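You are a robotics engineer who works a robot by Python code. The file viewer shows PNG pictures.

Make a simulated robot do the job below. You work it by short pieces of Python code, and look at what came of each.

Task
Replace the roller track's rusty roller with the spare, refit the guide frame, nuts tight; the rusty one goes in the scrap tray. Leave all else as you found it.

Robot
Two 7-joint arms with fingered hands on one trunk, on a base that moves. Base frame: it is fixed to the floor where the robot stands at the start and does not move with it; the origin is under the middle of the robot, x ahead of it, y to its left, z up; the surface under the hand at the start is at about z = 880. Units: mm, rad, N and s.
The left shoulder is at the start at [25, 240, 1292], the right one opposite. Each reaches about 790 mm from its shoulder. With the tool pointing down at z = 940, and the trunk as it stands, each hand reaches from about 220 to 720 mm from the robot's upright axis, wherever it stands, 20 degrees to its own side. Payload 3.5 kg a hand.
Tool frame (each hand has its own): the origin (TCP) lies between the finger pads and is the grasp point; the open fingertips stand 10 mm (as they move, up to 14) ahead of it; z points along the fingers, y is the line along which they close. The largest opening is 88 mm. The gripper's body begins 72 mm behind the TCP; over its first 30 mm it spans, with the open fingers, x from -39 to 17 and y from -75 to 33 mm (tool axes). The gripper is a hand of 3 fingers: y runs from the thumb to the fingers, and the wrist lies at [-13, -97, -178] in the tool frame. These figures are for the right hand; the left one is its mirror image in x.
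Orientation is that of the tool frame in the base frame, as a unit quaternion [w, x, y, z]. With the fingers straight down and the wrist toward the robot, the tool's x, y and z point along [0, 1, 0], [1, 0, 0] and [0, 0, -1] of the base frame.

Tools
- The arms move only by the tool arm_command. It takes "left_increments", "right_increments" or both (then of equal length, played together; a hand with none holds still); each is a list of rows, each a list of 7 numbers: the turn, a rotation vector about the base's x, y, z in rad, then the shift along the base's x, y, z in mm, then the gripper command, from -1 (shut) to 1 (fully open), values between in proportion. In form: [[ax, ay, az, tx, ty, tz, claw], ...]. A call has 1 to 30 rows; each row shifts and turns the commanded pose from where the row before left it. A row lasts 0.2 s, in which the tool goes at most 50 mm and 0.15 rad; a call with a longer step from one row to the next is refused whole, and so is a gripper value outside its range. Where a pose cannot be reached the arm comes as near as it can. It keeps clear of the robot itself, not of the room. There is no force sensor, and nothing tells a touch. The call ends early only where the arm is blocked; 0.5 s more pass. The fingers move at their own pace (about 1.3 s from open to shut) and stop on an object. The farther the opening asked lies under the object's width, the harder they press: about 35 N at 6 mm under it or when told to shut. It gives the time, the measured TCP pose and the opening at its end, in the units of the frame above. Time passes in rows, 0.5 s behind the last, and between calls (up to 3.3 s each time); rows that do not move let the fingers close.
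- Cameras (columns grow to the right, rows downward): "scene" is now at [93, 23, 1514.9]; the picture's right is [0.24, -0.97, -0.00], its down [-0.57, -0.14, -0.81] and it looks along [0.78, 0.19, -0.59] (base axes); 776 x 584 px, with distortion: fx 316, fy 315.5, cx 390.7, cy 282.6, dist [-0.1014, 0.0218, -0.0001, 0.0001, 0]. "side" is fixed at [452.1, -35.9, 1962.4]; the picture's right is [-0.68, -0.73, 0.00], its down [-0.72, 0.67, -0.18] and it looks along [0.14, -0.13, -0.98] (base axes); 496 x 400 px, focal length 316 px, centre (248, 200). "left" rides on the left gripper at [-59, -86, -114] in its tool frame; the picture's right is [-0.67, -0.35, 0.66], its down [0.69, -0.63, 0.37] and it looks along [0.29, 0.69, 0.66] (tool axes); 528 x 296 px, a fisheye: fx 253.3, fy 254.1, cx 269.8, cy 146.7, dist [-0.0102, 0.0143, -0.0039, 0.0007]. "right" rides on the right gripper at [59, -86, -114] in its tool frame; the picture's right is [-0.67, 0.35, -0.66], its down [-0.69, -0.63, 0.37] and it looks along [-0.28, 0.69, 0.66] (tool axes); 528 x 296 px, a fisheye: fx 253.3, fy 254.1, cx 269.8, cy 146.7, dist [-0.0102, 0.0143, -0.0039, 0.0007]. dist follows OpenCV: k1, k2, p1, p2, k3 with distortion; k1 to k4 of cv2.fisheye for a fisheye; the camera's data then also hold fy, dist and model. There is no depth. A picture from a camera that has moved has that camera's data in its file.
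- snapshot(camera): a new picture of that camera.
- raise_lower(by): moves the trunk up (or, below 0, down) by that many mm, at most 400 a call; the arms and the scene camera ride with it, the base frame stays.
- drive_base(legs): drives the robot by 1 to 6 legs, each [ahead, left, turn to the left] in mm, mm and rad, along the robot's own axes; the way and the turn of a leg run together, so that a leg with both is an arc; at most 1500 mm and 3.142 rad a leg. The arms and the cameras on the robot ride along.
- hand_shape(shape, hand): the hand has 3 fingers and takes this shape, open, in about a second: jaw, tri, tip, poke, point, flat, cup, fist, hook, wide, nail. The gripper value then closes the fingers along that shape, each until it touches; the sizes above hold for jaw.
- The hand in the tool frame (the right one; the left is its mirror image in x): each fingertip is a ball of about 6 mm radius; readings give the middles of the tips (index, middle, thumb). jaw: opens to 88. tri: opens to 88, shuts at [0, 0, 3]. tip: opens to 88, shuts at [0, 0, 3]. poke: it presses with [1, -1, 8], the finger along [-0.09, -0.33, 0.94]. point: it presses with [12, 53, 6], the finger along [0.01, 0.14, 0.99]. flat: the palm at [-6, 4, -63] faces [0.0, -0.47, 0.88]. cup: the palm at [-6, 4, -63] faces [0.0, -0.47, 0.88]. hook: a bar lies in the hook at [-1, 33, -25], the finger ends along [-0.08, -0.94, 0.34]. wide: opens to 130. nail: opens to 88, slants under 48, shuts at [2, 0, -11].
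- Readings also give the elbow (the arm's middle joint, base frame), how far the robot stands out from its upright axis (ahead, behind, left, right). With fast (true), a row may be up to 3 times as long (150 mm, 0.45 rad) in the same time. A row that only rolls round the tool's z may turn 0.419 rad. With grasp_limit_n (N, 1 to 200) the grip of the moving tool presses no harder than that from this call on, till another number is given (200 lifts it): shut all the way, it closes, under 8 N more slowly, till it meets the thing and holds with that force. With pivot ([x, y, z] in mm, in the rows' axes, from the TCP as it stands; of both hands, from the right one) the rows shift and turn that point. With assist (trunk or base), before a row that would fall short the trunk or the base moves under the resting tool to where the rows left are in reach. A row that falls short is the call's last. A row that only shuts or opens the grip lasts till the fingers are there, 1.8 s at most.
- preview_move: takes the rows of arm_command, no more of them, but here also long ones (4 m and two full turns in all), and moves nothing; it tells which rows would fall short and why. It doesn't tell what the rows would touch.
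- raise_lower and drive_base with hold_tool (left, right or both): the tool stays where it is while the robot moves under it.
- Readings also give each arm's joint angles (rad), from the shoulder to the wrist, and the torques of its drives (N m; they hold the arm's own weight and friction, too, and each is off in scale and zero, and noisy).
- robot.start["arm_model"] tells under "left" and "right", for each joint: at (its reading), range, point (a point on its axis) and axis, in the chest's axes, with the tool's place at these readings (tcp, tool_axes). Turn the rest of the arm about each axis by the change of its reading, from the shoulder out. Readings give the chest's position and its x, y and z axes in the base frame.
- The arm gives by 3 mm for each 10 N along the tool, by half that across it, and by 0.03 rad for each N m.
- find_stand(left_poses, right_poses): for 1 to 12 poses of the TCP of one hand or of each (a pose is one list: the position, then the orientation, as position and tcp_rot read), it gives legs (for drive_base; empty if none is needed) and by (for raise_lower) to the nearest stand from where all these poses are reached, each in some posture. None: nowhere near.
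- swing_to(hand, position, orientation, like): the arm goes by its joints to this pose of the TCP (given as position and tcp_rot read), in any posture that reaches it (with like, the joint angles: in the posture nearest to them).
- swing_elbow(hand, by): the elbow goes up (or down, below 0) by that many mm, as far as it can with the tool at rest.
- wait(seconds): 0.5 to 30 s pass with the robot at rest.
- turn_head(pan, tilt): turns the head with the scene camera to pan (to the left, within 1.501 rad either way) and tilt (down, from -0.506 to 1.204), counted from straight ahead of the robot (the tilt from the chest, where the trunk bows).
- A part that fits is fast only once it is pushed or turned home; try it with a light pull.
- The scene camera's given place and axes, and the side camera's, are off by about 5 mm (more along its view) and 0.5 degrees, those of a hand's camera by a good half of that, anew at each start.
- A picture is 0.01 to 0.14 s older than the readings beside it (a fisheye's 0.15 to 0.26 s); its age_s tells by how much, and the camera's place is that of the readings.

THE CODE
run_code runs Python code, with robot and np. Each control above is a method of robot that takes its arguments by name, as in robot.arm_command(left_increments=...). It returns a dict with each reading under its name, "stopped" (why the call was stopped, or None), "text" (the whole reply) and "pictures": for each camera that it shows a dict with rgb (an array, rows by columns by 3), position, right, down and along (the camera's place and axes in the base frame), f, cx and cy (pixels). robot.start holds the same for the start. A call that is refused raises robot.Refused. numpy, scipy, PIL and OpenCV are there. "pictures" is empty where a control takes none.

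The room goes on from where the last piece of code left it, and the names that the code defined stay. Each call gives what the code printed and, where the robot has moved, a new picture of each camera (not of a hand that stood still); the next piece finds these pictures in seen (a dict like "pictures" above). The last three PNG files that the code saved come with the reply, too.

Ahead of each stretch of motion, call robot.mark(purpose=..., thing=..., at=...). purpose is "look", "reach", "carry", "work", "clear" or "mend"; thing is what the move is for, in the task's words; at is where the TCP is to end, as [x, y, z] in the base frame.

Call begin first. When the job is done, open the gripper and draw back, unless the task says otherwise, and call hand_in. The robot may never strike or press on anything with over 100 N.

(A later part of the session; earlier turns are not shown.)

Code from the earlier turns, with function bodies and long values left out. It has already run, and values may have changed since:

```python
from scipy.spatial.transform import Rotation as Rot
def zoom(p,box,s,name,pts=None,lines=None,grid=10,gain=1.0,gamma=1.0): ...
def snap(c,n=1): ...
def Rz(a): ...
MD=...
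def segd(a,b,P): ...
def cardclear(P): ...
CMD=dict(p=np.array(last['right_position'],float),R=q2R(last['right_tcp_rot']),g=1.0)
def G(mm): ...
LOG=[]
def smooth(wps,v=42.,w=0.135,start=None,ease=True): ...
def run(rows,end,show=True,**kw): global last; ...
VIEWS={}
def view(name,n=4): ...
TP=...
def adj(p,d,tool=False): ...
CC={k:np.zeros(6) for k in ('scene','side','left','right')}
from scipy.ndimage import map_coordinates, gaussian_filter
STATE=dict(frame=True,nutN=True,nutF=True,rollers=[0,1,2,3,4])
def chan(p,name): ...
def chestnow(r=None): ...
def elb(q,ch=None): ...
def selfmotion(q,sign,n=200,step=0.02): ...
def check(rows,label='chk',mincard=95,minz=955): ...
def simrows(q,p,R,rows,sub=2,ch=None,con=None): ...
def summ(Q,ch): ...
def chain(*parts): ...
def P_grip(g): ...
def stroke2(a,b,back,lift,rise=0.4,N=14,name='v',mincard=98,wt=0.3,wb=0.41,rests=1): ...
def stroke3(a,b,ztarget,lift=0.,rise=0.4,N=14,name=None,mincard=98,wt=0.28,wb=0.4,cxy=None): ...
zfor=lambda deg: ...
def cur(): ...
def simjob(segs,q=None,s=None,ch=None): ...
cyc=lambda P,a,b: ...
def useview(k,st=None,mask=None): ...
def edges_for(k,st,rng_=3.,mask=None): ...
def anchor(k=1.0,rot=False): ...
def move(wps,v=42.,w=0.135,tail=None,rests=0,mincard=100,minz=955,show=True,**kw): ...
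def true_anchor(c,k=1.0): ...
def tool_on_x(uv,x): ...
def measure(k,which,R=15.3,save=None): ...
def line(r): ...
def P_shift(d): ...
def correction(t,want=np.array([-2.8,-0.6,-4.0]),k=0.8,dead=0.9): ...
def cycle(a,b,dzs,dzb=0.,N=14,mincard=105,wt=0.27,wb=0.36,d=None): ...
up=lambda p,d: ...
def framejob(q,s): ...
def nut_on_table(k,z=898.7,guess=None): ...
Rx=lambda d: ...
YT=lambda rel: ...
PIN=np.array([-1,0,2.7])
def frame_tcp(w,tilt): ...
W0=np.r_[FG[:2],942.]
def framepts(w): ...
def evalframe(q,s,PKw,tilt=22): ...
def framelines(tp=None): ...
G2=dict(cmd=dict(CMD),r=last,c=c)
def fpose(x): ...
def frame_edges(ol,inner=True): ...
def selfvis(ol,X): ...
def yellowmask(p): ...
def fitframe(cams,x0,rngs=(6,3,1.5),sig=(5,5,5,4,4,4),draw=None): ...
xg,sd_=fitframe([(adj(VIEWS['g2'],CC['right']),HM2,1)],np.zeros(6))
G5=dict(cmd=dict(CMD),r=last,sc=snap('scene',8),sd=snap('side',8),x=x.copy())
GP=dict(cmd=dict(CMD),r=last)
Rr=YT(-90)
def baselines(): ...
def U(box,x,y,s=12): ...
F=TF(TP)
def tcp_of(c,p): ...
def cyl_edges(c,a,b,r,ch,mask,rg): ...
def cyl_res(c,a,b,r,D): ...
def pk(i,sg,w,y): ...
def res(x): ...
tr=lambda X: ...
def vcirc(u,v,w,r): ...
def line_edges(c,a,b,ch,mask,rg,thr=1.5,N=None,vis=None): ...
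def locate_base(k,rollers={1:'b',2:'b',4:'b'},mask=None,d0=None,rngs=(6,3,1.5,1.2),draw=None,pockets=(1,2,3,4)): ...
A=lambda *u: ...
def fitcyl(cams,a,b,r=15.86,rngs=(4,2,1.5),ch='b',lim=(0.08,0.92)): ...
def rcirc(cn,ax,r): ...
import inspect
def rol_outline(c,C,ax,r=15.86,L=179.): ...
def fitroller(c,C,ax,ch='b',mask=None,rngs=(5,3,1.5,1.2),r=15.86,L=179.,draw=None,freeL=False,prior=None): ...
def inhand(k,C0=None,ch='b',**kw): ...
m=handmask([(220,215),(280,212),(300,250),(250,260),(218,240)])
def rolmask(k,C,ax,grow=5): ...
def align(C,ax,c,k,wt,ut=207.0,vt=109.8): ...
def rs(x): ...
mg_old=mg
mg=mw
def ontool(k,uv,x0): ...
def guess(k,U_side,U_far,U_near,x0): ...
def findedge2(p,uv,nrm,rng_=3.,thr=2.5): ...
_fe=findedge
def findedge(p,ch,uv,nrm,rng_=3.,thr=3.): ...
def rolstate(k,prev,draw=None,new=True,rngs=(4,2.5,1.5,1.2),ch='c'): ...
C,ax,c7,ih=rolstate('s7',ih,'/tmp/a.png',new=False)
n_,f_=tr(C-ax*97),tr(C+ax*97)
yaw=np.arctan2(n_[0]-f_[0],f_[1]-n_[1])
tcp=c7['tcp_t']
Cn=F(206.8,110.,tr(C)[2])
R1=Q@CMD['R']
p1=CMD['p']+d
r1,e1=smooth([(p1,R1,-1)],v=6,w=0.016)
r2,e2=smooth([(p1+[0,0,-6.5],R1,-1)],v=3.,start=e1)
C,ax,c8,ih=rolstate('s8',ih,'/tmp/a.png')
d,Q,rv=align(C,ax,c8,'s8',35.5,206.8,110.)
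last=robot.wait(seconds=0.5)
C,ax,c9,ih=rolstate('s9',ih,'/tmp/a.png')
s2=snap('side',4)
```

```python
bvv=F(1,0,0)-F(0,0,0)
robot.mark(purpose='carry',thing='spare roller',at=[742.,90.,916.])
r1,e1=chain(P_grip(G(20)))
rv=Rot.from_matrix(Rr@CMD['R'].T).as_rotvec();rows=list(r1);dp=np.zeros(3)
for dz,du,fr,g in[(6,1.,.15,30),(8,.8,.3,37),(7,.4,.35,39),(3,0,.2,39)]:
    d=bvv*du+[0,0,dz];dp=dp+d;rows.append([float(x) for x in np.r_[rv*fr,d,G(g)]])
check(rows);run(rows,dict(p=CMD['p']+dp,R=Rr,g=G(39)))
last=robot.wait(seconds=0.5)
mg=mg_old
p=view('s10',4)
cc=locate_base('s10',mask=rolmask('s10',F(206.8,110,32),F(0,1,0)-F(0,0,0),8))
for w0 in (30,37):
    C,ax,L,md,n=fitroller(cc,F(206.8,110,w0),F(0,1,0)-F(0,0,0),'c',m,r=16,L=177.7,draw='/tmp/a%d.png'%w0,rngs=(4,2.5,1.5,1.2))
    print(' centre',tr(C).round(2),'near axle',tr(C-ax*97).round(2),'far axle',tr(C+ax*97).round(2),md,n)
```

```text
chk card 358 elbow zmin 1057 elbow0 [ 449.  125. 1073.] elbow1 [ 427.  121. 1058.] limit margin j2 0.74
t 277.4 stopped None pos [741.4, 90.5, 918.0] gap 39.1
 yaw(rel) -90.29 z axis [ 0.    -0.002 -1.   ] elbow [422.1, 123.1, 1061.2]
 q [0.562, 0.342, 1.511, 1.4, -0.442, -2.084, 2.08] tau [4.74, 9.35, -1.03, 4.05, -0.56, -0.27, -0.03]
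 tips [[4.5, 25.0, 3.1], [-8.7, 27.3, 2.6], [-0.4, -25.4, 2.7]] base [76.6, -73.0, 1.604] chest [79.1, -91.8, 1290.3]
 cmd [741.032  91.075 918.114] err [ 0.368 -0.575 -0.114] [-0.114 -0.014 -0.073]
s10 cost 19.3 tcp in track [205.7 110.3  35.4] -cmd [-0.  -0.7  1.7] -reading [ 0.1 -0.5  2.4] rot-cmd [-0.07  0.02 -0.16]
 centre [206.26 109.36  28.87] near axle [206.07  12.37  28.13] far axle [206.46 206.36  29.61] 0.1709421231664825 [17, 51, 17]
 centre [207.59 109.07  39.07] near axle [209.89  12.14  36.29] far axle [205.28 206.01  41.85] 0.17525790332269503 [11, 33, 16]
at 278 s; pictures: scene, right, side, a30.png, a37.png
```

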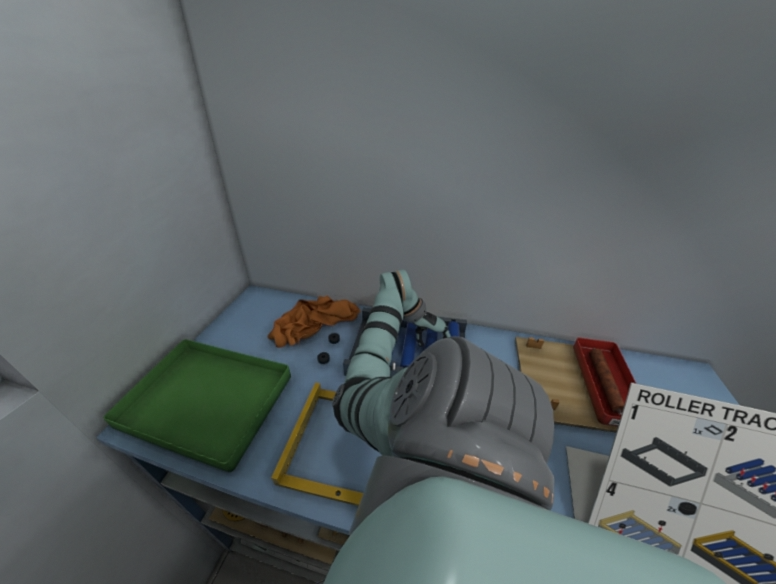

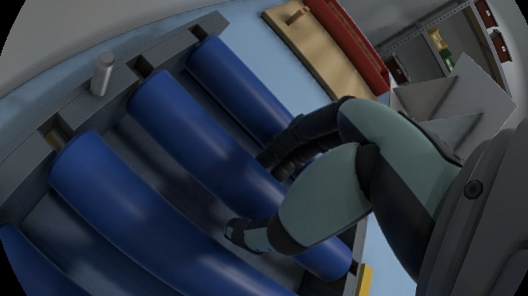

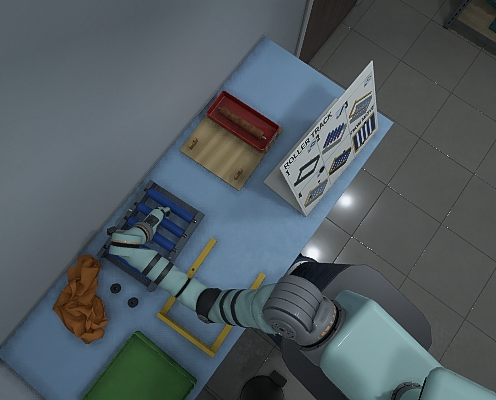

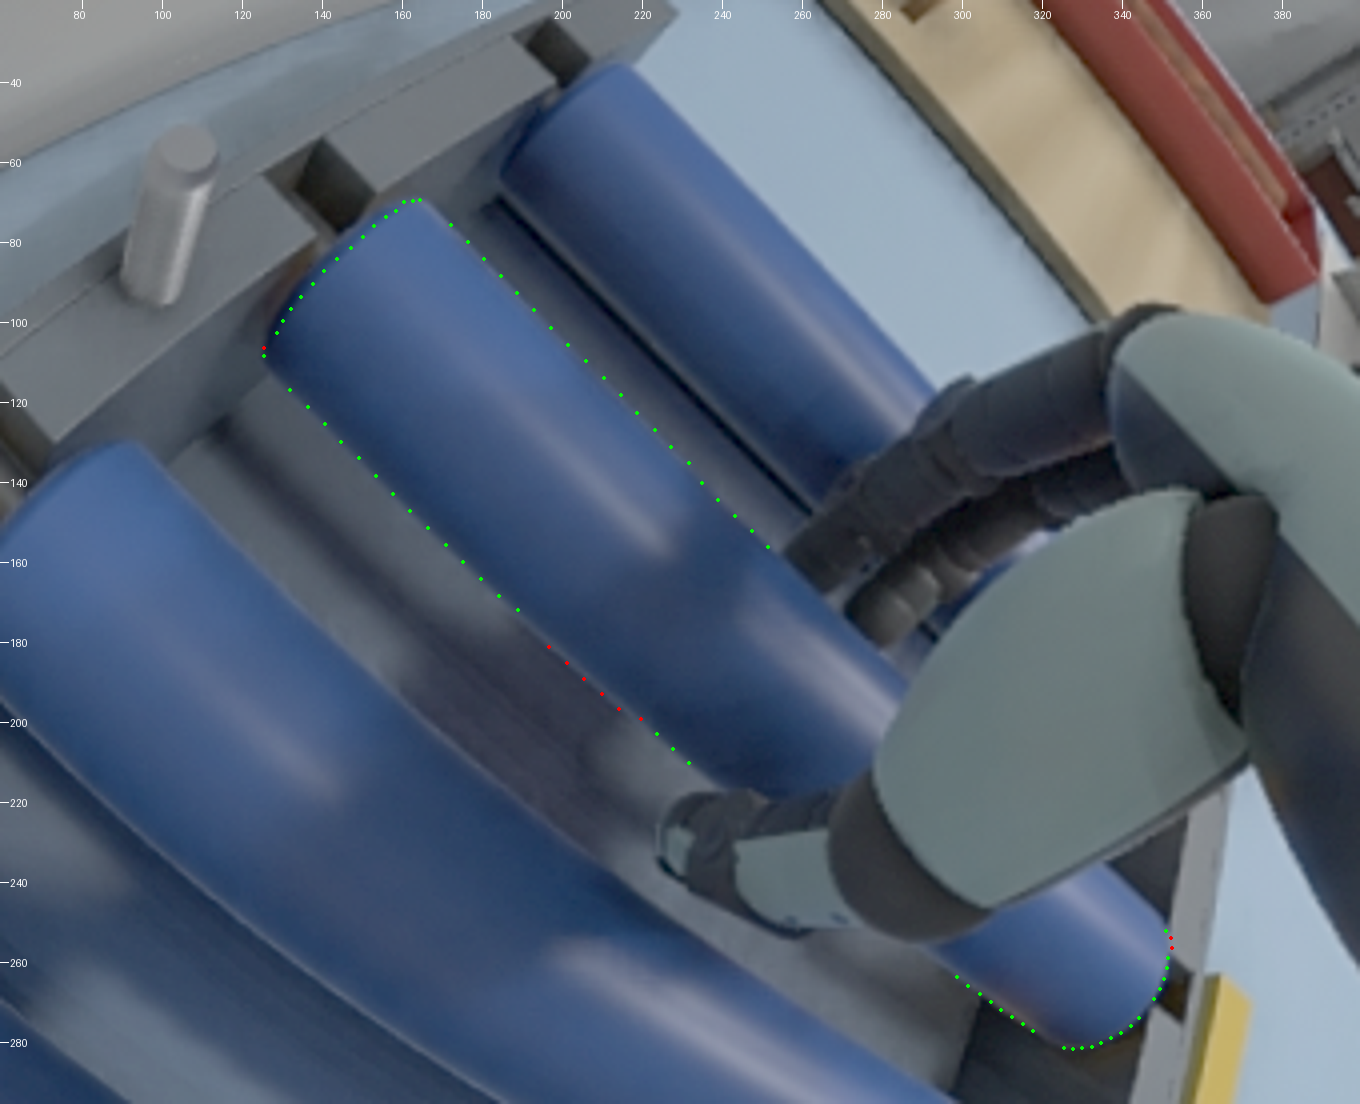

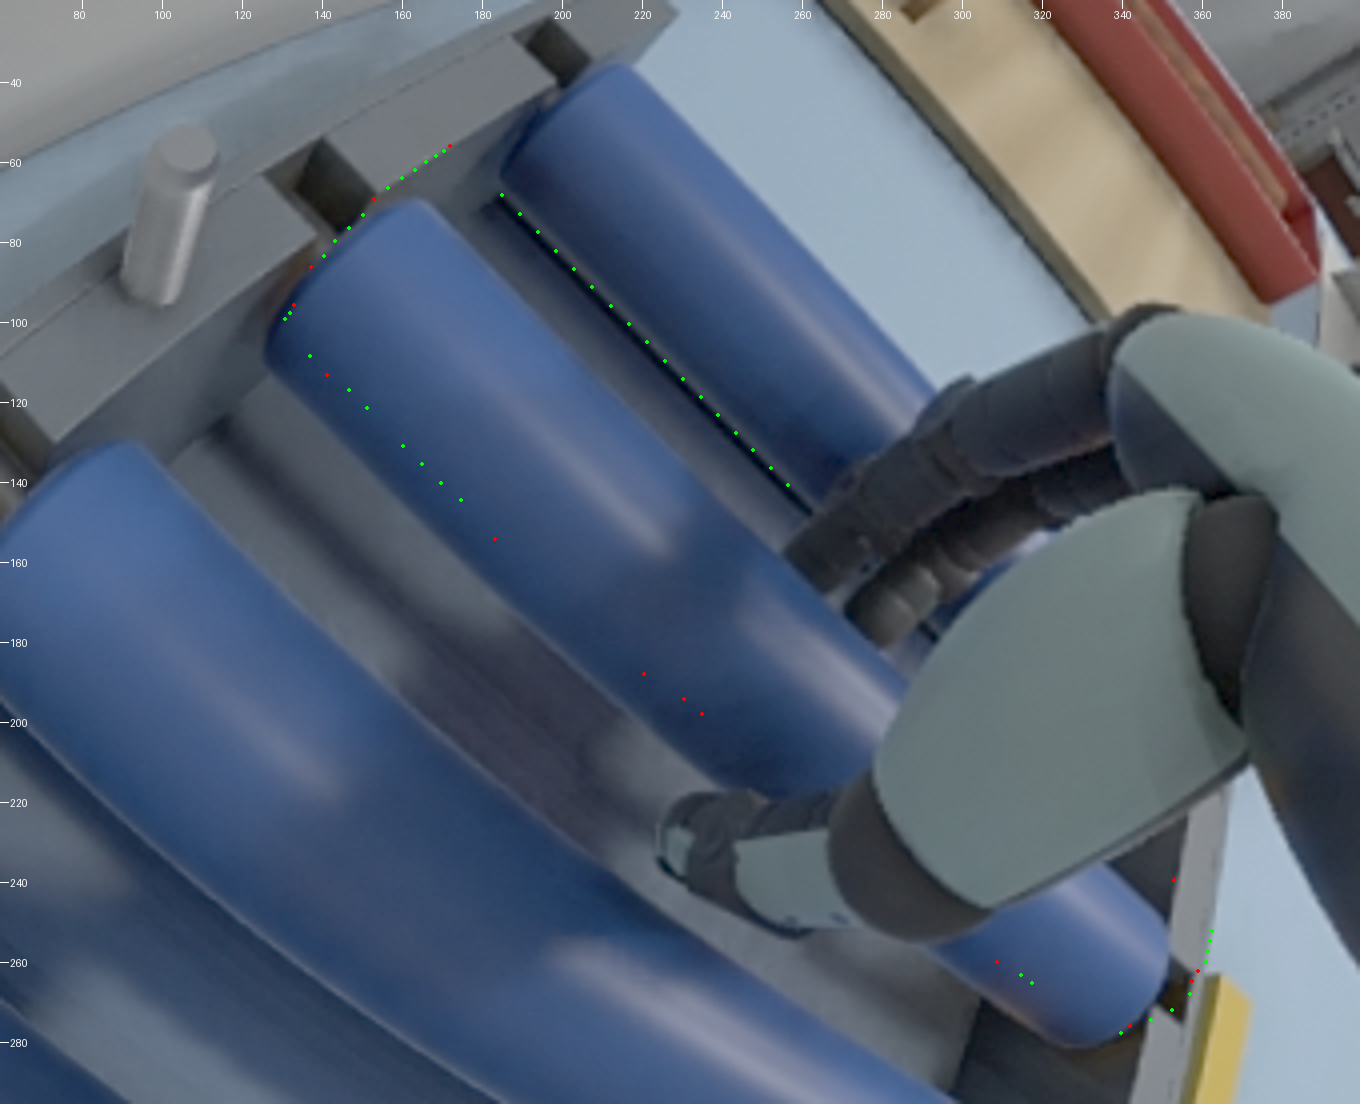

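```python
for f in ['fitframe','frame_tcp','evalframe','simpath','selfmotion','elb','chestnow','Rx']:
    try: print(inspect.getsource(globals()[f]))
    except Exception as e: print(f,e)
def short(d): return {k:(v if k not in('scene','side','sc','sd') and not (isinstance(v,dict) and 'rgb' in v) else 'pic') for k,v in d.items()}
for n in ['GP','G2','G4','G5']: print(n,short(globals()[n]))
print(W0,xg,TP,STATE)
for r in LOG[-34:-14]:
    print(r['time_s'],r['right_position'],r['right_finger_gap'],r['right_elbow'],r['right_joint angles'])
```

```text
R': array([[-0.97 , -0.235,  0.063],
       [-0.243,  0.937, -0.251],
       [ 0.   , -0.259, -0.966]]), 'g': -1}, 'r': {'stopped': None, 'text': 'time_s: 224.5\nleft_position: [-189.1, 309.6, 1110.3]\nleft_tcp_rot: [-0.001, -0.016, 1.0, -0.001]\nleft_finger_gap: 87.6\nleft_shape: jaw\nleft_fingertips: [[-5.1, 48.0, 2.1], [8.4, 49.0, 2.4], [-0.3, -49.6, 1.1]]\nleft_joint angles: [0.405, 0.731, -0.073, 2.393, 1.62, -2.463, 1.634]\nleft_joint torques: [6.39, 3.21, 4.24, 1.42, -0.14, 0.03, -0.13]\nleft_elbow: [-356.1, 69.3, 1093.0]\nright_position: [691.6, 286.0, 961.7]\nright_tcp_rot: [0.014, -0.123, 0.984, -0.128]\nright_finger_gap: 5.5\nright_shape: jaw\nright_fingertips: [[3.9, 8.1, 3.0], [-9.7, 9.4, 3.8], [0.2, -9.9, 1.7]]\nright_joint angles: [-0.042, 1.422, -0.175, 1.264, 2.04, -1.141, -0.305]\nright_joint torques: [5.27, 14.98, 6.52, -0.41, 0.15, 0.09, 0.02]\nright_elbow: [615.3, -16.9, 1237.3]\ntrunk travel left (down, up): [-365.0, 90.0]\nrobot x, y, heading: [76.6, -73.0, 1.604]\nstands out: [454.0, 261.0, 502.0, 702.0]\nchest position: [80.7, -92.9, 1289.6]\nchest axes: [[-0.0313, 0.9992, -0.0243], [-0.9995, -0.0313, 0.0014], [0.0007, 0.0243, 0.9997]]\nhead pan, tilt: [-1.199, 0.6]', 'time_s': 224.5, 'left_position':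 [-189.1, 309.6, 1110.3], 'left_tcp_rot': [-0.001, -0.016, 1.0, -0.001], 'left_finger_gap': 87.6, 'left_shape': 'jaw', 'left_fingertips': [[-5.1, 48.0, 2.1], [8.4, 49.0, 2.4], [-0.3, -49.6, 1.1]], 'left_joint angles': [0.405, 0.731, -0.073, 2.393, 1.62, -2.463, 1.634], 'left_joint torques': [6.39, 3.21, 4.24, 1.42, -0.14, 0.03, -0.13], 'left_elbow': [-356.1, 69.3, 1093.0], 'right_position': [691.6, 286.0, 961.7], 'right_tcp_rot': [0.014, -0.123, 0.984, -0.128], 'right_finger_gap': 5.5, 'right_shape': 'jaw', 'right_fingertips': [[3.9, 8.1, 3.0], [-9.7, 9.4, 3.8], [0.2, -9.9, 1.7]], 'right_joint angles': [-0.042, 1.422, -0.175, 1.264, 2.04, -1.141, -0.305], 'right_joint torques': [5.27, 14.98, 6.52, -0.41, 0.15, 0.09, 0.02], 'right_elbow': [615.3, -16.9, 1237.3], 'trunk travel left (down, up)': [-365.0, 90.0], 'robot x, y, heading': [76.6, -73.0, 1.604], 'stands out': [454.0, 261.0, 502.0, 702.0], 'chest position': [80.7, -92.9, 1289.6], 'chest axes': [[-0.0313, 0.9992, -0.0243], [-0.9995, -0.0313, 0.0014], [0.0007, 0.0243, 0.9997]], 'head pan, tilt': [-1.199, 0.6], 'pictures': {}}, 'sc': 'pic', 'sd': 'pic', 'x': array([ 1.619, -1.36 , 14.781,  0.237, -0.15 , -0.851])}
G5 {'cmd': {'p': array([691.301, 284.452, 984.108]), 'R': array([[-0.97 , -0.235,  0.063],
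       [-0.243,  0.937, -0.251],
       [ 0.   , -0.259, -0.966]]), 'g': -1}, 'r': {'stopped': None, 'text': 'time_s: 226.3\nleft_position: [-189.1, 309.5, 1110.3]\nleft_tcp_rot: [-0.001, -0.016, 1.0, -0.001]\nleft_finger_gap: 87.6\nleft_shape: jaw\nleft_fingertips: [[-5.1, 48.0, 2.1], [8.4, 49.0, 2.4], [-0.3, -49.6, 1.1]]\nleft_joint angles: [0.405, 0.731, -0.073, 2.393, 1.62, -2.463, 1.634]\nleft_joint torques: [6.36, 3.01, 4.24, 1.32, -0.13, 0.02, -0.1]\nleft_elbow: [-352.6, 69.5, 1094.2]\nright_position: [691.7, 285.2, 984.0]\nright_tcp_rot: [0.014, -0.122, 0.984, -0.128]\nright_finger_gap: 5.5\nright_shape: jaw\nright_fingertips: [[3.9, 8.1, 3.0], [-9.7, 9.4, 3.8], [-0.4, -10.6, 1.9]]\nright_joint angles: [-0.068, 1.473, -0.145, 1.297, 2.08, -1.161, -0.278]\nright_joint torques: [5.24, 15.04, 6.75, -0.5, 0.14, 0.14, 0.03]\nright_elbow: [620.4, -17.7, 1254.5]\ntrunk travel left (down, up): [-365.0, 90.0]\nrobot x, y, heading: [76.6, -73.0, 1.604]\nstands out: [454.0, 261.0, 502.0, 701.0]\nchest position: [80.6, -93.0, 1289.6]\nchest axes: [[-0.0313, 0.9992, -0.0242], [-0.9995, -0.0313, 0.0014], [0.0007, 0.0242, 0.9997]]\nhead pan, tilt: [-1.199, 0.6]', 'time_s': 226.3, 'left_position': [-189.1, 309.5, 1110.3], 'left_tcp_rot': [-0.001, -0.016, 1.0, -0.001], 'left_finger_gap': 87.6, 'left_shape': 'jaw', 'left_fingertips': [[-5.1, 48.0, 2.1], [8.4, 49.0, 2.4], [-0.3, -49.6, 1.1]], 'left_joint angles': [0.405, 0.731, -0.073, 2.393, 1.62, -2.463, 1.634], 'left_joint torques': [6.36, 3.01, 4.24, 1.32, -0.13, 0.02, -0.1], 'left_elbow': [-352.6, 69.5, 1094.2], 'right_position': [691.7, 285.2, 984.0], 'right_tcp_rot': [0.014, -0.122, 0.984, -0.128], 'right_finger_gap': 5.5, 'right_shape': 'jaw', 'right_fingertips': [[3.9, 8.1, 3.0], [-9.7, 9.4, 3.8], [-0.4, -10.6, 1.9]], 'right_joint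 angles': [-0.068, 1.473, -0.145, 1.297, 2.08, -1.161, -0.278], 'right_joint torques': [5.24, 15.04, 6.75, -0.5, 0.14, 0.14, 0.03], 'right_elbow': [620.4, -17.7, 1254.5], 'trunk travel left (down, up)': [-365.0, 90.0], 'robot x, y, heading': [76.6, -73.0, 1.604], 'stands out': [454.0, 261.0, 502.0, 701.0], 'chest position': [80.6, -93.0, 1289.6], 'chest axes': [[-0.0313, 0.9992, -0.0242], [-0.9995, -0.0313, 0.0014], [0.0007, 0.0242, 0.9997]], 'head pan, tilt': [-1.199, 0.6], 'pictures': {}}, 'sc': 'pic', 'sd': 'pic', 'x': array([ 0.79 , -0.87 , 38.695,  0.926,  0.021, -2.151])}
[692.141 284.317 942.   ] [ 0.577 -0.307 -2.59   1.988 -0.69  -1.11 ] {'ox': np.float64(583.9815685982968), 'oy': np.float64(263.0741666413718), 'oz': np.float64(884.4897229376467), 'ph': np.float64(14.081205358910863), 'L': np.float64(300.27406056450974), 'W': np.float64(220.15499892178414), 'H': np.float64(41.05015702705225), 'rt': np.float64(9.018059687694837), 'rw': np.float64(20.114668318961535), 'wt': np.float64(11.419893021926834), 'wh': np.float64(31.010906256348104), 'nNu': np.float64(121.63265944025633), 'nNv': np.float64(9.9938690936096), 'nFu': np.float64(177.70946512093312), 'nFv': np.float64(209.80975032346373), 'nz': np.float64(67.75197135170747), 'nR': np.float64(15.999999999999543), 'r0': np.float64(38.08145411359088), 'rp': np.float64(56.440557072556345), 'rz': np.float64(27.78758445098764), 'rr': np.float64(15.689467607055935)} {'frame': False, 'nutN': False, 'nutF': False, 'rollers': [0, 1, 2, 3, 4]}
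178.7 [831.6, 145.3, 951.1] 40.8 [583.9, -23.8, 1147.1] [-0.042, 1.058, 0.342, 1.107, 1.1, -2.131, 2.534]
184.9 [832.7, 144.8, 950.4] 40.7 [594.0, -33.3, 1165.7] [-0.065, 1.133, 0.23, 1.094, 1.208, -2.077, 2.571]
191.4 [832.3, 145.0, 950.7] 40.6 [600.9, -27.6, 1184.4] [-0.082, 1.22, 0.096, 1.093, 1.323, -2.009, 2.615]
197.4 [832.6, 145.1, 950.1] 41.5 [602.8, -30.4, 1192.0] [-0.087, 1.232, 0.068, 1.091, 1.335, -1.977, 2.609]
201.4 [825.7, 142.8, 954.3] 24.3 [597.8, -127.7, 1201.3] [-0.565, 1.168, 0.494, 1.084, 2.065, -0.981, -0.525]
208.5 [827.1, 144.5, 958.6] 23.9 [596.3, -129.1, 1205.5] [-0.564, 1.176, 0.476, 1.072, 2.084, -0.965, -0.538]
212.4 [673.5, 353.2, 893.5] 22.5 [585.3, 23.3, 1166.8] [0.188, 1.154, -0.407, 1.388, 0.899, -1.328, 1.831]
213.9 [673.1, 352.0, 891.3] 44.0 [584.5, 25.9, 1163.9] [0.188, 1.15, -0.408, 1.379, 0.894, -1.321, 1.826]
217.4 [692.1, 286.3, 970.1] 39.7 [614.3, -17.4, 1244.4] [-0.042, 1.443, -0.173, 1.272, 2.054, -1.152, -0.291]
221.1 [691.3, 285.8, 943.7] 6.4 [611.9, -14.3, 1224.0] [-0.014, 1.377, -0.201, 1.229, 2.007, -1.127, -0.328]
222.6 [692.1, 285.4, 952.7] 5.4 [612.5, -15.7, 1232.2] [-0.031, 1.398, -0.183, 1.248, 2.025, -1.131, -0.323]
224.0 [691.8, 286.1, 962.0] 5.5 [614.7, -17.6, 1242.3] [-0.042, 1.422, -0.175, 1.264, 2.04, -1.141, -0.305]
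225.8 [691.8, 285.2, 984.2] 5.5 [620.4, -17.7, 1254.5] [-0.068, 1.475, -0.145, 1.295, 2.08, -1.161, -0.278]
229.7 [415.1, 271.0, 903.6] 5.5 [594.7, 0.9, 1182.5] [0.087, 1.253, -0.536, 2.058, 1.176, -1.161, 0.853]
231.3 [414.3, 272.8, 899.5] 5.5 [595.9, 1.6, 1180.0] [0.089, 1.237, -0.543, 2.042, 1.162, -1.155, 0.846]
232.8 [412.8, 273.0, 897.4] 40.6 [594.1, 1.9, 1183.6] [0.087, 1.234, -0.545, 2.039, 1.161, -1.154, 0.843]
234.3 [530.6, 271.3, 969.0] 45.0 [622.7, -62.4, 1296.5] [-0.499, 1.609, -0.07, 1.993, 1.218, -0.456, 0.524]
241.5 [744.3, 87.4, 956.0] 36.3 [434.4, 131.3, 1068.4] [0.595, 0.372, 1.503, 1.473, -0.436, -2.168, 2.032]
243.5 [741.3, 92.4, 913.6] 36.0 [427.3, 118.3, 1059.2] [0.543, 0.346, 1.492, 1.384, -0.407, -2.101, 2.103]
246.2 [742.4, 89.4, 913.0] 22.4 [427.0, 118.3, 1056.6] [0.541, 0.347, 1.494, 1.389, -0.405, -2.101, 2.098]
at 278 s; pictures: none, as the robot has not moved
```

```python
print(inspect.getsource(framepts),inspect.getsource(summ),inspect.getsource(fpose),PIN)
RG=GP['cmd']['R'];PG=GP['cmd']['p']
def trypath(wps,v=42,w=0.14,q=None,s=None,label=''):
    q0,s0=cur();q=q0 if q is None else q;s=dict(CMD) if s is None else s
    rows,end=smooth(wps,v,w,start=s);Q=simrows(q,s['p'],s['R'],rows);print(label,len(rows),summ(Q,chestnow()),'end q',Q[-1].round(2),'elbow',elb(Q[-1])[3].round());return Q,end
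g=G(40)
def carrysim(q,s):
    W=[PG+[0,0,30],PG+[0,0,85],(PG+G5['cmd']['p'])/2*[1,1,0]+[0,0,990],G5['cmd']['p'],G2['cmd']['p']]
    rows,end=smooth([(w,RG,-1) for w in W],30,start=s);Q=simrows(q,s['p'],s['R'],rows);p=s['p'].copy();mf=1e9
    for r,qq in zip(rows,Q):
        p=p+np.array(r[3:6]);P=elb(qq);fp=framepts(p+RG@PIN);mf=min(mf,segd(P[1],P[3],fp),segd(P[3],P[5],fp))
    print('   carry',summ(Q,chestnow()),'frame',int(mf),'end q',Q[-1].round(2),'elbow',elb(Q[-1])[3].round());return Q,end
for mid in [(640,150,990),(560,150,990),(680,250,990),(600,250,1000),(520,100,1000)]:
    Q,e=trypath([(CMD['p']+[0,0,45],Rr,g),(mid,YT(0),g),(PG+[0,0,50],RG,g),(PG,RG,g)],label=str(mid))
    carrysim(Q[-1],e)
```

```text
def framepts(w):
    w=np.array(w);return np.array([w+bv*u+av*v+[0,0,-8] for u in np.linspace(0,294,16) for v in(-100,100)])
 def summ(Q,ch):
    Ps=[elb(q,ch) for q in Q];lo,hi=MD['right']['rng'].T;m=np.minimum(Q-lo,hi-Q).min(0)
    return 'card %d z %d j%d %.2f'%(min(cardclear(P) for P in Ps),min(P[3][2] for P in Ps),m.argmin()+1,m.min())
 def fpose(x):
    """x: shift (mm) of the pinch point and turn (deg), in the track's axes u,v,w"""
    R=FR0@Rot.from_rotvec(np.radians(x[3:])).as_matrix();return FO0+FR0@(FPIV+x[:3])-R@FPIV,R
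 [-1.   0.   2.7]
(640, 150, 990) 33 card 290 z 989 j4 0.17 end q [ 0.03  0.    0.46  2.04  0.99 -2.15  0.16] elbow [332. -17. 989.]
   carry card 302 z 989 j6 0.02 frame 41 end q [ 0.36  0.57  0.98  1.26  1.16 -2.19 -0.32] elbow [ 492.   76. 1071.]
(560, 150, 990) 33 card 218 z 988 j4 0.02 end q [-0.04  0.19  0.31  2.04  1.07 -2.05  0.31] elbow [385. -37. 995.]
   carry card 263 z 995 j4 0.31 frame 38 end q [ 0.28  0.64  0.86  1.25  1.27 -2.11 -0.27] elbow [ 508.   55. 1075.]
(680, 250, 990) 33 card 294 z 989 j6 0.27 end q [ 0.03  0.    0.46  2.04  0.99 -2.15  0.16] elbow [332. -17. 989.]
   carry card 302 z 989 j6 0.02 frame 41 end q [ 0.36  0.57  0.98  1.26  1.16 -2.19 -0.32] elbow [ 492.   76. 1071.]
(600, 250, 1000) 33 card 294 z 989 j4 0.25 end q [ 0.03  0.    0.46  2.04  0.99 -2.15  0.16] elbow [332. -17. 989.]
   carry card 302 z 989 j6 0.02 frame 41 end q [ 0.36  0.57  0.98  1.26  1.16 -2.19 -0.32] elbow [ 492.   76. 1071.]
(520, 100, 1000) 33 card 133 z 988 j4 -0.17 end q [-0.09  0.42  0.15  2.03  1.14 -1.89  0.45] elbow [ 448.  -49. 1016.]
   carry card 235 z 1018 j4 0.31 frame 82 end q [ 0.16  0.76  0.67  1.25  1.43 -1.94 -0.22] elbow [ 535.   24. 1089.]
at 278 s; pictures: none, as the robot has not moved
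```

```python
Q0,e0=trypath([(CMD['p']+[0,0,45],Rr,g),((715,130,990),YT(-70),g)])
S=selfmotion(Q0[-1],+1);z0=elb(S[0])[3][2]
for up_ in (40,80,120,160,200):
    i=np.argmax([elb(q)[3][2]>=z0+up_ for q in S]);q=S[i];print('up',up_,i,q.round(2),elb(q)[3].round(),summ(S[:i+1],chestnow()))
    for mid in [(640,200,990),(600,250,1000)]:
        Q,e=trypath([(mid,YT(10),g),(PG+[0,0,50],RG,g),(PG,RG,g)],q=q,s=e0,label='  '+str(mid))
        carrysim(Q[-1],e)
```

```text
6 card 363 z 1054 j2 0.64 end q [ 0.58  0.24  1.33  1.72 -0.35 -2.18  1.74] elbow [ 397.  133. 1054.]
up 40 36 [ 0.82  0.21  1.59  1.72 -0.77 -1.81  1.45] [ 374.  187. 1095.] card 368 z 1054 j2 0.62
  (640, 200, 990) 28 card 294 z 989 j4 0.27 end q [ 0.03  0.01  0.46  2.04  0.99 -2.15  0.17] elbow [333. -18. 989.]
   carry card 302 z 989 j6 0.02 frame 41 end q [ 0.36  0.57  0.98  1.26  1.16 -2.19 -0.32] elbow [ 492.   76. 1071.]
  (600, 250, 1000) 28 card 294 z 989 j6 0.25 end q [ 0.03  0.01  0.46  2.04  0.99 -2.15  0.17] elbow [333. -18. 989.]
   carry card 302 z 989 j6 0.02 frame 41 end q [ 0.36  0.57  0.98  1.26  1.16 -2.19 -0.32] elbow [ 492.   76. 1071.]
up 80 60 [ 1.    0.24  1.78  1.72 -1.03 -1.54  1.31] [ 366.  221. 1136.] card 368 z 1054 j2 0.62
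  (640, 200, 990) 28 card 377 z 1092 j3 -0.02 end q [ 1.62 -0.1   2.59  2.04 -0.32 -1.42 -1.81] elbow [ 209.  254. 1263.]
   carry card 384 z 1261 j3 -0.01 frame 225 end q [ 1.35  0.69  2.37  1.25 -0.78 -1.54 -1.6 ] elbow [ 457.  237. 1262.]
  (600, 250, 1000) 28 card 378 z 1117 j3 -0.02 end q [ 1.62 -0.1   2.59  2.04 -0.32 -1.42 -1.81] elbow [ 209.  254. 1263.]
   carry card 384 z 1261 j3 -0.01 frame 225 end q [ 1.35  0.69  2.37  1.25 -0.78 -1.54 -1.6 ] elbow [ 457.  237. 1262.]
up 120 79 [ 1.15  0.28  1.94  1.71 -1.24 -1.33  1.22] [ 367.  242. 1175.] card 368 z 1054 j2 0.62
  (640, 200, 990) 28 card 380 z 1130 j3 -0.02 end q [ 1.62 -0.1   2.59  2.04 -0.32 -1.42 -1.81] elbow [ 209.  254. 1263.]
   carry card 384 z 1261 j3 -0.01 frame 225 end q [ 1.35  0.69  2.37  1.25 -0.78 -1.54 -1.6 ] elbow [ 457.  237. 1262.]
  (600, 250, 1000) 28 card 381 z 1160 j3 -0.02 end q [ 1.62 -0.1   2.59  2.04 -0.32 -1.42 -1.81] elbow [ 209.  254. 1263.]
   carry card 384 z 1261 j3 -0.01 frame 225 end q [ 1.35  0.69  2.37  1.25 -0.78 -1.54 -1.6 ] elbow [ 457.  237. 1262.]
up 160 97 [ 1.29  0.35  2.08  1.71 -1.44 -1.13  1.18] [ 373.  257. 1215.] card 368 z 1054 j3 0.49
  (640, 200, 990) 28 card 382 z 1170 j3 -0.02 end q [ 1.62 -0.1   2.59  2.04 -0.32 -1.42 -1.81] elbow [ 209.  254. 1263.]
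   carry card 384 z 1261 j3 -0.01 frame 225 end q [ 1.35  0.69  2.37  1.25 -0.78 -1.54 -1.6 ] elbow [ 457.  237. 1262.]
  (600, 250, 1000) 28 card 384 z 1209 j3 -0.02 end q [ 1.62 -0.1   2.59  2.04 -0.32 -1.42 -1.81] elbow [ 209.  254. 1263.]
   carry card 384 z 1261 j3 -0.01 frame 225 end q [ 1.35  0.69  2.37  1.25 -0.78 -1.54 -1.6 ] elbow [ 457.  237. 1262.]
up 200 114 [ 1.4   0.43  2.21  1.7  -1.66 -0.95  1.17] [ 384.  263. 1254.] card 368 z 1054 j3 0.36
  (640, 200, 990) 28 card 385 z 1221 j3 -0.02 end q [ 1.62 -0.1   2.59  2.04 -0.32 -1.42 -1.81] elbow [ 209.  254. 1263.]
   carry card 384 z 1261 j3 -0.01 frame 225 end q [ 1.35  0.69  2.37  1.25 -0.78 -1.54 -1.6 ] elbow [ 457.  237. 1262.]
  (600, 250, 1000) 28 card 385 z 1248 j3 -0.02 end q [ 1.62 -0.1   2.59  2.04 -0.32 -1.42 -1.81] elbow [ 209.  254. 1263.]
   carry card 384 z 1261 j3 -0.01 frame 225 end q [ 1.35  0.69  2.37  1.25 -0.78 -1.54 -1.6 ] elbow [ 457.  237. 1262.]
at 278 s; pictures: none, as the robot has not moved
```

```python
import time
t0=time.time();rng=np.random.default_rng(1);res=[];q0,_=cur();ch=chestnow();lo,hi=MD['right']['rng'].T
def evalp(wps):
    rows,end=smooth(wps,48,0.147);Q=simrows(q0,CMD['p'],CMD['R'],rows,sub=1);Ps=[elb(q,ch) for q in Q]
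    return len(rows),min(cardclear(P) for P in Ps),min(P[3][2] for P in Ps),np.minimum(Q-lo,hi-Q).min(),Ps[-1][3],Q[-1],end
while time.time()-t0<40:
    m1=(rng.uniform(560,760),rng.uniform(60,220),rng.uniform(975,1040));y1=rng.uniform(-30,70);m2=(rng.uniform(440,620),rng.uniform(120,280),rng.uniform(965,1030));y2=rng.uniform(max(y1,40),115);tl=rng.uniform(0,30)
    wps=[(CMD['p']+[0,0,40],Rr,g),(m1,YT(y1),g),(m2,YT(y2)@Rx(tl),g),(PG+[0,0,45],RG,g),(PG,RG,g)]
    n,cd,zm,mg_,el,q,end=evalp(wps);res.append((n,cd,zm,mg_,el,q,m1,y1,m2,y2,tl))
print(len(res))
ok=[r for r in res if r[1]>125 and r[3]>0.1];ok.sort(key=lambda r:-r[4][0])
for r in ok[:10]: print(r[0],int(r[1]),int(r[2]),round(r[3],2),r[4].round(),np.round(r[6]),round(r[7]),np.round(r[8]),round(r[9]),round(r[10]))
if ok: carrysim(ok[0][5],dict(p=PG,R=RG,g=g))
```

```text
639
42 209 989 0.14 [ 436.  -48. 1011.] [568. 183. 998.] -3 [ 583.  269. 1029.] 110 4
41 126 988 0.12 [ 425.  -46. 1007.] [583. 135. 981.] 33 [ 551.  125. 1017.] 99 27
41 175 1006 0.38 [ 425.  -46. 1007.] [753.  99. 984.] 44 [ 562.  191. 1007.] 111 25
42 148 1004 0.32 [ 425.  -46. 1007.] [739. 107. 980.] 48 [ 620.  144. 1023.] 106 6
39 234 1002 0.35 [ 411.  -43. 1002.] [718. 206. 977.] 69 [ 513.  265. 1029.] 89 15
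41 160 992 0.32 [ 410.  -43. 1002.] [641.  74. 985.] 61 [ 598.  273. 1023.] 90 15
39 222 1001 0.38 [ 409.  -43. 1001.] [702. 163. 992.] 68 [ 526.  272. 1028.] 110 14
42 204 995 0.32 [ 409.  -43. 1001.] [657. 138. 980.] 55 [ 594.  278. 1021.] 111 29
39 168 990 0.27 [ 408.  -43. 1001.] [629.  85. 977.] 52 [ 575.  257. 1007.] 104 13
42 196 988 0.13 [402. -41. 999.] [573. 176. 988.] 60 [618. 272. 977.] 93 26
   carry card 239 z 1013 j4 0.31 frame 73 end q [ 0.18  0.73  0.7   1.25  1.4  -1.98 -0.23] elbow [ 530.   30. 1085.]
at 278 s; pictures: none, as the robot has not moved
```

```python
for wps in ([(CMD['p']+[0,0,40],Rr,g),((700,140,985),YT(-40),g),((570,230,985),YT(60)@Rx(8),g),(PG+[0,0,45],RG,g)],
            [(CMD['p']+[0,0,40],Rr,g),((690,130,985),YT(0),g),((540,215,990),YT(85)@Rx(12),g),(PG+[0,0,45],RG,g)]):
    Q,e=trypath(wps,v=48,w=0.147)
    S=selfmotion(Q[-1],+1);z0=elb(S[0])[3][2]
    print([elb(q)[3].round().tolist() for q in S[::20]])
    for up_ in (60,90,120,150,190):
        i=np.argmax([elb(q)[3][2]>=z0+up_ for q in S]);q=S[i];print(' up',up_,i,q.round(2),elb(q)[3].round(),summ(S[:i+1],chestnow()))
        Q2,e2=trypath([(PG,RG,g)],q=q,s=e,label='   down');carrysim(Q2[-1],e2)
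```

```text
31 card 317 z 992 j6 0.26 end q [ 0.11  0.    0.5   2.14  1.16 -2.45  0.36] elbow [330.   6. 992.]
[[330.0, 6.0, 992.0], [274.0, 37.0, 1002.0], [234.0, 66.0, 1021.0]]
 up 60 0 [ 0.11  0.    0.5   2.14  1.16 -2.45  0.36] [330.   6. 992.] card 317 z 992 j4 0.37
   down 3 card 292 z 989 j4 0.40 end q [ 0.03  0.02  0.45  2.04  0.99 -2.15  0.17] elbow [335. -19. 989.]
   carry card 299 z 989 j6 0.02 frame 41 end q [ 0.36  0.57  0.98  1.26  1.16 -2.19 -0.32] elbow [ 492.   76. 1071.]
 up 90 0 [ 0.11  0.    0.5   2.14  1.16 -2.45  0.36] [330.   6. 992.] card 317 z 992 j4 0.37
   down 3 card 292 z 989 j4 0.40 end q [ 0.03  0.02  0.45  2.04  0.99 -2.15  0.17] elbow [335. -19. 989.]
   carry card 299 z 989 j6 0.02 frame 41 end q [ 0.36  0.57  0.98  1.26  1.16 -2.19 -0.32] elbow [ 492.   76. 1071.]
 up 120 0 [ 0.11  0.    0.5   2.14  1.16 -2.45  0.36] [330.   6. 992.] card 317 z 992 j4 0.37
   down 3 card 292 z 989 j4 0.40 end q [ 0.03  0.02  0.45  2.04  0.99 -2.15  0.17] elbow [335. -19. 989.]
   carry card 299 z 989 j6 0.02 frame 41 end q [ 0.36  0.57  0.98  1.26  1.16 -2.19 -0.32] elbow [ 492.   76. 1071.]
 up 150 0 [ 0.11  0.    0.5   2.14  1.16 -2.45  0.36] [330.   6. 992.] card 317 z 992 j4 0.37
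   down 3 card 292 z 989 j4 0.40 end q [ 0.03  0.02  0.45  2.04  0.99 -2.15  0.17] elbow [335. -19. 989.]
   carry card 299 z 989 j6 0.02 frame 41 end q [ 0.36  0.57  0.98  1.26  1.16 -2.19 -0.32] elbow [ 492.   76. 1071.]
 up 190 0 [ 0.11  0.    0.5   2.14  1.16 -2.45  0.36] [330.   6. 992.] card 317 z 992 j4 0.37
   down 3 card 292 z 989 j4 0.40 end q [ 0.03  0.02  0.45  2.04  0.99 -2.15  0.17] elbow [335. -19. 989.]
   carry card 299 z 989 j6 0.02 frame 41 end q [ 0.36  0.57  0.98  1.26  1.16 -2.19 -0.32] elbow [ 492.   76. 1071.]
 34 card 255 z 992 j6 0.22 end q [ 0.1   0.02  0.48  2.14  1.17 -2.43  0.38] elbow [337.   3. 992.]
[[337.0, 3.0, 992.0], [279.0, 34.0, 1000.0], [238.0, 63.0, 1019.0]]
 up 60 0 [ 0.1   0.02  0.48  2.14  1.17 -2.43  0.38] [337.   3. 992.] card 312 z 992 j4 0.37
   down 3 card 288 z 989 j4 0.40 end q [ 0.02  0.03  0.43  2.04  1.   -2.14  0.19] elbow [341. -21. 989.]
   carry card 295 z 989 j6 0.02 frame 41 end q [ 0.36  0.57  0.98  1.26  1.16 -2.19 -0.32] elbow [ 492.   76. 1071.]
 up 90 0 [ 0.1   0.02  0.48  2.14  1.17 -2.43  0.38] [337.   3. 992.] card 312 z 992 j4 0.37
   down 3 card 288 z 989 j4 0.40 end q [ 0.02  0.03  0.43  2.04  1.   -2.14  0.19] elbow [341. -21. 989.]
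   carry card 295 z 989 j6 0.02 frame 41 end q [ 0.36  0.57  0.98  1.26  1.16 -2.19 -0.32] elbow [ 492.   76. 1071.]
 up 120 0 [ 0.1   0.02  0.48  2.14  1.17 -2.43  0.38] [337.   3. 992.] card 312 z 992 j4 0.37
   down 3 card 288 z 989 j4 0.40 end q [ 0.02  0.03  0.43  2.04  1.   -2.14  0.19] elbow [341. -21. 989.]
   carry card 295 z 989 j6 0.02 frame 41 end q [ 0.36  0.57  0.98  1.26  1.16 -2.19 -0.32] elbow [ 492.   76. 1071.]
 up 150 0 [ 0.1   0.02  0.48  2.14  1.17 -2.43  0.38] [337.   3. 992.] card 312 z 992 j4 0.37
   down 3 card 288 z 989 j4 0.40 end q [ 0.02  0.03  0.43  2.04  1.   -2.14  0.19] elbow [341. -21. 989.]
   carry card 295 z 989 j6 0.02 frame 41 end q [ 0.36  0.57  0.98  1.26  1.16 -2.19 -0.32] elbow [ 492.   76. 1071.]
 up 190 0 [ 0.1   0.02  0.48  2.14  1.17 -2.43  0.38] [337.   3. 992.] card 312 z 992 j4 0.37
   down 3 card 288 z 989 j4 0.40 end q [ 0.02  0.03  0.43  2.04  1.   -2.14  0.19] elbow [341. -21. 989.]
   carry card 295 z 989 j6 0.02 frame 41 end q [ 0.36  0.57  0.98  1.26  1.16 -2.19 -0.32] elbow [ 492.   76. 1071.]
at 278 s; pictures: none, as the robot has not moved
```

```python
for mid,yw in [((690,150,980),20),((690,150,980),45),((650,190,980),60),((620,200,980),75),((700,120,980),10)]:
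    Q,e=trypath([(CMD['p']+[0,0,38],Rr,g),((725,105,975),YT(-65),g),(mid,YT(yw),g)],v=48,w=0.147,label=str((mid,yw)))
    S=selfmotion(Q[-1],+1);z0=elb(S[0])[3][2];S2=selfmotion(Q[-1],-1);print('   lowest',min(elb(q)[3][2] for q in S2[:80]).round(),[elb(q)[3].round().tolist() for q in S[:100:20]])
    for up_ in (60,100,140):
        i=np.argmax([elb(q)[3][2]>=z0+up_ for q in S]);q=S[i];print(' up',up_,i,q.round(2),elb(q)[3].round(),summ(S[:i+1],chestnow()))
        Q2,e2=trypath([(PG+[25,-5,55],RG,g),(PG+[0,0,25],RG,g),(PG,RG,g)],q=q,s=e,label='   down');carrysim(Q2[-1],e2)
```

```text
((690, 150, 980), 20) 19 card 268 z 999 j4 0.43 end q [ 0.06  0.19  1.19  2.06  0.78 -1.97  0.54] elbow [ 402.  -21. 1000.]
   lowest 1000.0 [[402.0, -21.0, 1000.0], [436.0, -84.0, 1013.0], [475.0, -140.0, 1047.0], [517.0, -179.0, 1100.0], [554.0, -197.0, 1165.0]]
 up 60 46 [-0.42  0.53  0.8   2.05  0.96 -1.71  1.02] [ 488. -154. 1061.] card 124 z 1000 j4 0.45
   down 19 card 122 z 1043 j4 0.39 end q [-0.11  0.62  0.02  2.03  1.17 -1.74  0.54] elbow [ 494.  -50. 1043.]
   carry card 227 z 1047 j4 0.32 frame 121 end q [ 0.08  0.87  0.51  1.24  1.54 -1.79 -0.2 ] elbow [ 557.    4. 1109.]
 up 100 61 [-0.56  0.69  0.7   2.04  0.98 -1.57  1.16] [ 519. -180. 1103.] card 93 z 1000 j4 0.45
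   down 19 card 93 z 1078 j4 0.39 end q [-0.1   0.81 -0.11  2.03  1.19 -1.57  0.63] elbow [ 535.  -44. 1078.]
   carry card 217 z 1084 j4 0.32 frame 152 end q [ 0.02  1.    0.34  1.24  1.65 -1.61 -0.21] elbow [ 577.  -11. 1136.]
 up 140 73 [-0.66  0.82  0.63  2.03  0.99 -1.46  1.27] [ 542. -193. 1141.] card 78 z 1000 j4 0.45
   down 19 card 79 z 1107 j4 0.39 end q [-0.07  0.95 -0.22  2.03  1.19 -1.44  0.7 ] elbow [ 560.  -34. 1108.]
   carry card 221 z 1115 j4 0.32 frame 186 end q [-0.02  1.11  0.2   1.23  1.74 -1.47 -0.23] elbow [ 591.  -18. 1160.]
((690, 150, 980), 45) 23 card 232 z 999 j4 0.44 end q [-0.04  0.3   1.21  1.97  1.18 -2.    0.24] elbow [ 433.  -52. 1010.]
   lowest 1006.0 [[433.0, -52.0, 1010.0], [462.0, -116.0, 1032.0], [496.0, -166.0, 1073.0], [529.0, -199.0, 1129.0], [559.0, -211.0, 1192.0]]
 up 60 39 [-0.46  0.56  0.88  1.95  1.25 -1.55  0.45] [ 494. -164. 1071.] card 113 z 1009 j4 0.55
   down 13 card 115 z 1040 j4 0.40 end q [-0.11  0.6   0.03  2.03  1.17 -1.75  0.54] elbow [ 490.  -51. 1041.]
   carry card 227 z 1044 j4 0.32 frame 118 end q [ 0.09  0.86  0.52  1.24  1.53 -1.8  -0.2 ] elbow [ 555.    6. 1107.]
 up 100 54 [-0.6   0.69  0.78  1.94  1.25 -1.36  0.53] [ 519. -191. 1111.] card 83 z 1009 j4 0.55
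   down 13 card 87 z 1074 j4 0.40 end q [-0.1   0.79 -0.1   2.03  1.19 -1.59  0.62] elbow [ 531.  -45. 1074.]
   carry card 218 z 1080 j4 0.32 frame 148 end q [ 0.02  0.99  0.36  1.24  1.64 -1.63 -0.21] elbow [ 575.  -10. 1133.]
 up 140 67 [-0.72  0.81  0.71  1.94  1.24 -1.19  0.59] [ 540. -206. 1150.] card 68 z 1009 j1 0.44
   down 13 card 72 z 1105 j4 0.40 end q [-0.07  0.94 -0.21  2.03  1.19 -1.45  0.69] elbow [ 558.  -35. 1105.]
   carry card 220 z 1112 j4 0.32 frame 183 end q [-0.02  1.1   0.22  1.23  1.74 -1.48 -0.22] elbow [ 590.  -17. 1158.]
((650, 190, 980), 60) 25 card 243 z 997 j4 0.40 end q [-0.01  0.29  1.11  1.98  1.31 -2.07  0.16] elbow [ 431.  -41. 1009.]
   lowest 1006.0 [[431.0, -41.0, 1009.0], [466.0, -100.0, 1031.0], [503.0, -147.0, 1071.0], [540.0, -176.0, 1124.0], [571.0, -186.0, 1187.0]]
 up 60 40 [-0.41  0.6   0.79  1.96  1.35 -1.56  0.31] [ 503. -147. 1071.] card 128 z 1008 j4 0.54
   down 9 card 133 z 1041 j4 0.39 end q [-0.11  0.6   0.03  2.03  1.17 -1.75  0.54] elbow [ 491.  -51. 1041.]
   carry card 227 z 1045 j4 0.32 frame 119 end q [ 0.09  0.86  0.52  1.24  1.53 -1.8  -0.2 ] elbow [ 555.    5. 1107.]
 up 100 55 [-0.54  0.74  0.69  1.95  1.35 -1.36  0.36] [ 531. -171. 1110.] card 101 z 1008 j4 0.54
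   down 9 card 108 z 1074 j4 0.39 end q [-0.1   0.79 -0.1   2.03  1.19 -1.59  0.62] elbow [ 531.  -45. 1074.]
   carry card 218 z 1080 j4 0.32 frame 148 end q [ 0.02  0.99  0.36  1.24  1.64 -1.63 -0.21] elbow [ 575.  -10. 1133.]
 up 140 69 [-0.65  0.88  0.62  1.95  1.35 -1.16  0.41] [ 554. -183. 1152.] card 86 z 1008 j1 0.50
   down 9 card 97 z 1106 j4 0.39 end q [-0.07  0.94 -0.22  2.03  1.19 -1.45  0.7 ] elbow [ 560.  -34. 1107.]
   carry card 220 z 1114 j4 0.32 frame 184 end q [-0.02  1.11  0.21  1.23  1.74 -1.48 -0.23] elbow [ 591.  -17. 1159.]
((620, 200, 980), 75) 27 card 236 z 995 j4 0.38 end q [-0.04  0.31  1.06  1.98  1.5  -2.16  0.07] elbow [ 436.  -47. 1011.]
   lowest 1006.0 [[436.0, -47.0, 1011.0], [471.0, -101.0, 1034.0], [508.0, -143.0, 1073.0], [544.0, -170.0, 1126.0], [574.0, -179.0, 1187.0]]
 up 60 40 [-0.4   0.62  0.75  1.96  1.51 -1.59  0.11] [ 508. -143. 1073.] card 130 z 1010 j4 0.54
   down 8 card 138 z 1042 j4 0.39 end q [-0.11  0.61  0.03  2.03  1.17 -1.74  0.54] elbow [ 492.  -51. 1042.]
   carry card 227 z 1046 j4 0.32 frame 120 end q [ 0.09  0.87  0.52  1.24  1.53 -1.8  -0.2 ] elbow [ 556.    5. 1108.]
 up 100 55 [-0.52  0.76  0.66  1.95  1.52 -1.37  0.12] [ 535. -165. 1112.] card 106 z 1010 j4 0.54
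   down 8 card 116 z 1074 j4 0.39 end q [-0.1   0.79 -0.1   2.03  1.19 -1.59  0.62] elbow [ 532.  -45. 1075.]
   carry card 218 z 1080 j4 0.32 frame 148 end q [ 0.02  0.99  0.36  1.24  1.64 -1.63 -0.21] elbow [ 575.  -10. 1133.]
 up 140 69 [-0.63  0.9   0.59  1.95  1.52 -1.17  0.13] [ 559. -176. 1153.] card 92 z 1010 j1 0.52
   down 8 card 107 z 1106 j4 0.39 end q [-0.07  0.94 -0.22  2.03  1.19 -1.45  0.69] elbow [ 559.  -34. 1106.]
   carry card 220 z 1113 j4 0.32 frame 184 end q [-0.02  1.1   0.21  1.23  1.74 -1.48 -0.23] elbow [ 590.  -17. 1159.]
((700, 120, 980), 10) 17 card 268 z 998 j4 0.42 end q [ 0.06  0.17  1.24  2.09  0.7  -1.97  0.63] elbow [397. -23. 999.]
   lowest 998.0 [[397.0, -23.0, 999.0], [426.0, -86.0, 1010.0], [463.0, -144.0, 1041.0], [503.0, -188.0, 1092.0], [541.0, -210.0, 1156.0]]
 up 60 48 [-0.45  0.5   0.83  2.07  0.92 -1.77  1.17] [ 479. -164. 1059.] card 116 z 998 j4 0.43
   down 21 card 112 z 1043 j4 0.39 end q [-0.11  0.62  0.02  2.03  1.17 -1.74  0.54] elbow [ 494.  -50. 1043.]
   carry card 227 z 1047 j4 0.32 frame 121 end q [ 0.08  0.87  0.51  1.24  1.54 -1.79 -0.2 ] elbow [ 557.    4. 1109.]
 up 100 63 [-0.59  0.64  0.73  2.06  0.95 -1.66  1.32] [ 509. -192. 1101.] card 84 z 998 j4 0.43
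   down 21 card 84 z 1077 j4 0.39 end q [-0.1   0.81 -0.11  2.03  1.19 -1.57  0.63] elbow [ 535.  -44. 1078.]
   carry card 217 z 1083 j4 0.32 frame 151 end q [ 0.02  1.    0.34  1.24  1.65 -1.62 -0.21] elbow [ 577.  -11. 1135.]
 up 140 75 [-0.7   0.77  0.67  2.06  0.96 -1.55  1.43] [ 532. -206. 1140.] card 68 z 998 j4 0.43
   down 21 card 69 z 1107 j4 0.39 end q [-0.07  0.95 -0.22  2.03  1.19 -1.44  0.7 ] elbow [ 560.  -34. 1107.]
   carry card 220 z 1114 j4 0.32 frame 185 end q [-0.02  1.11  0.21  1.23  1.74 -1.47 -0.23] elbow [ 591.  -17. 1160.]
at 278 s; pictures: none, as the robot has not moved
```

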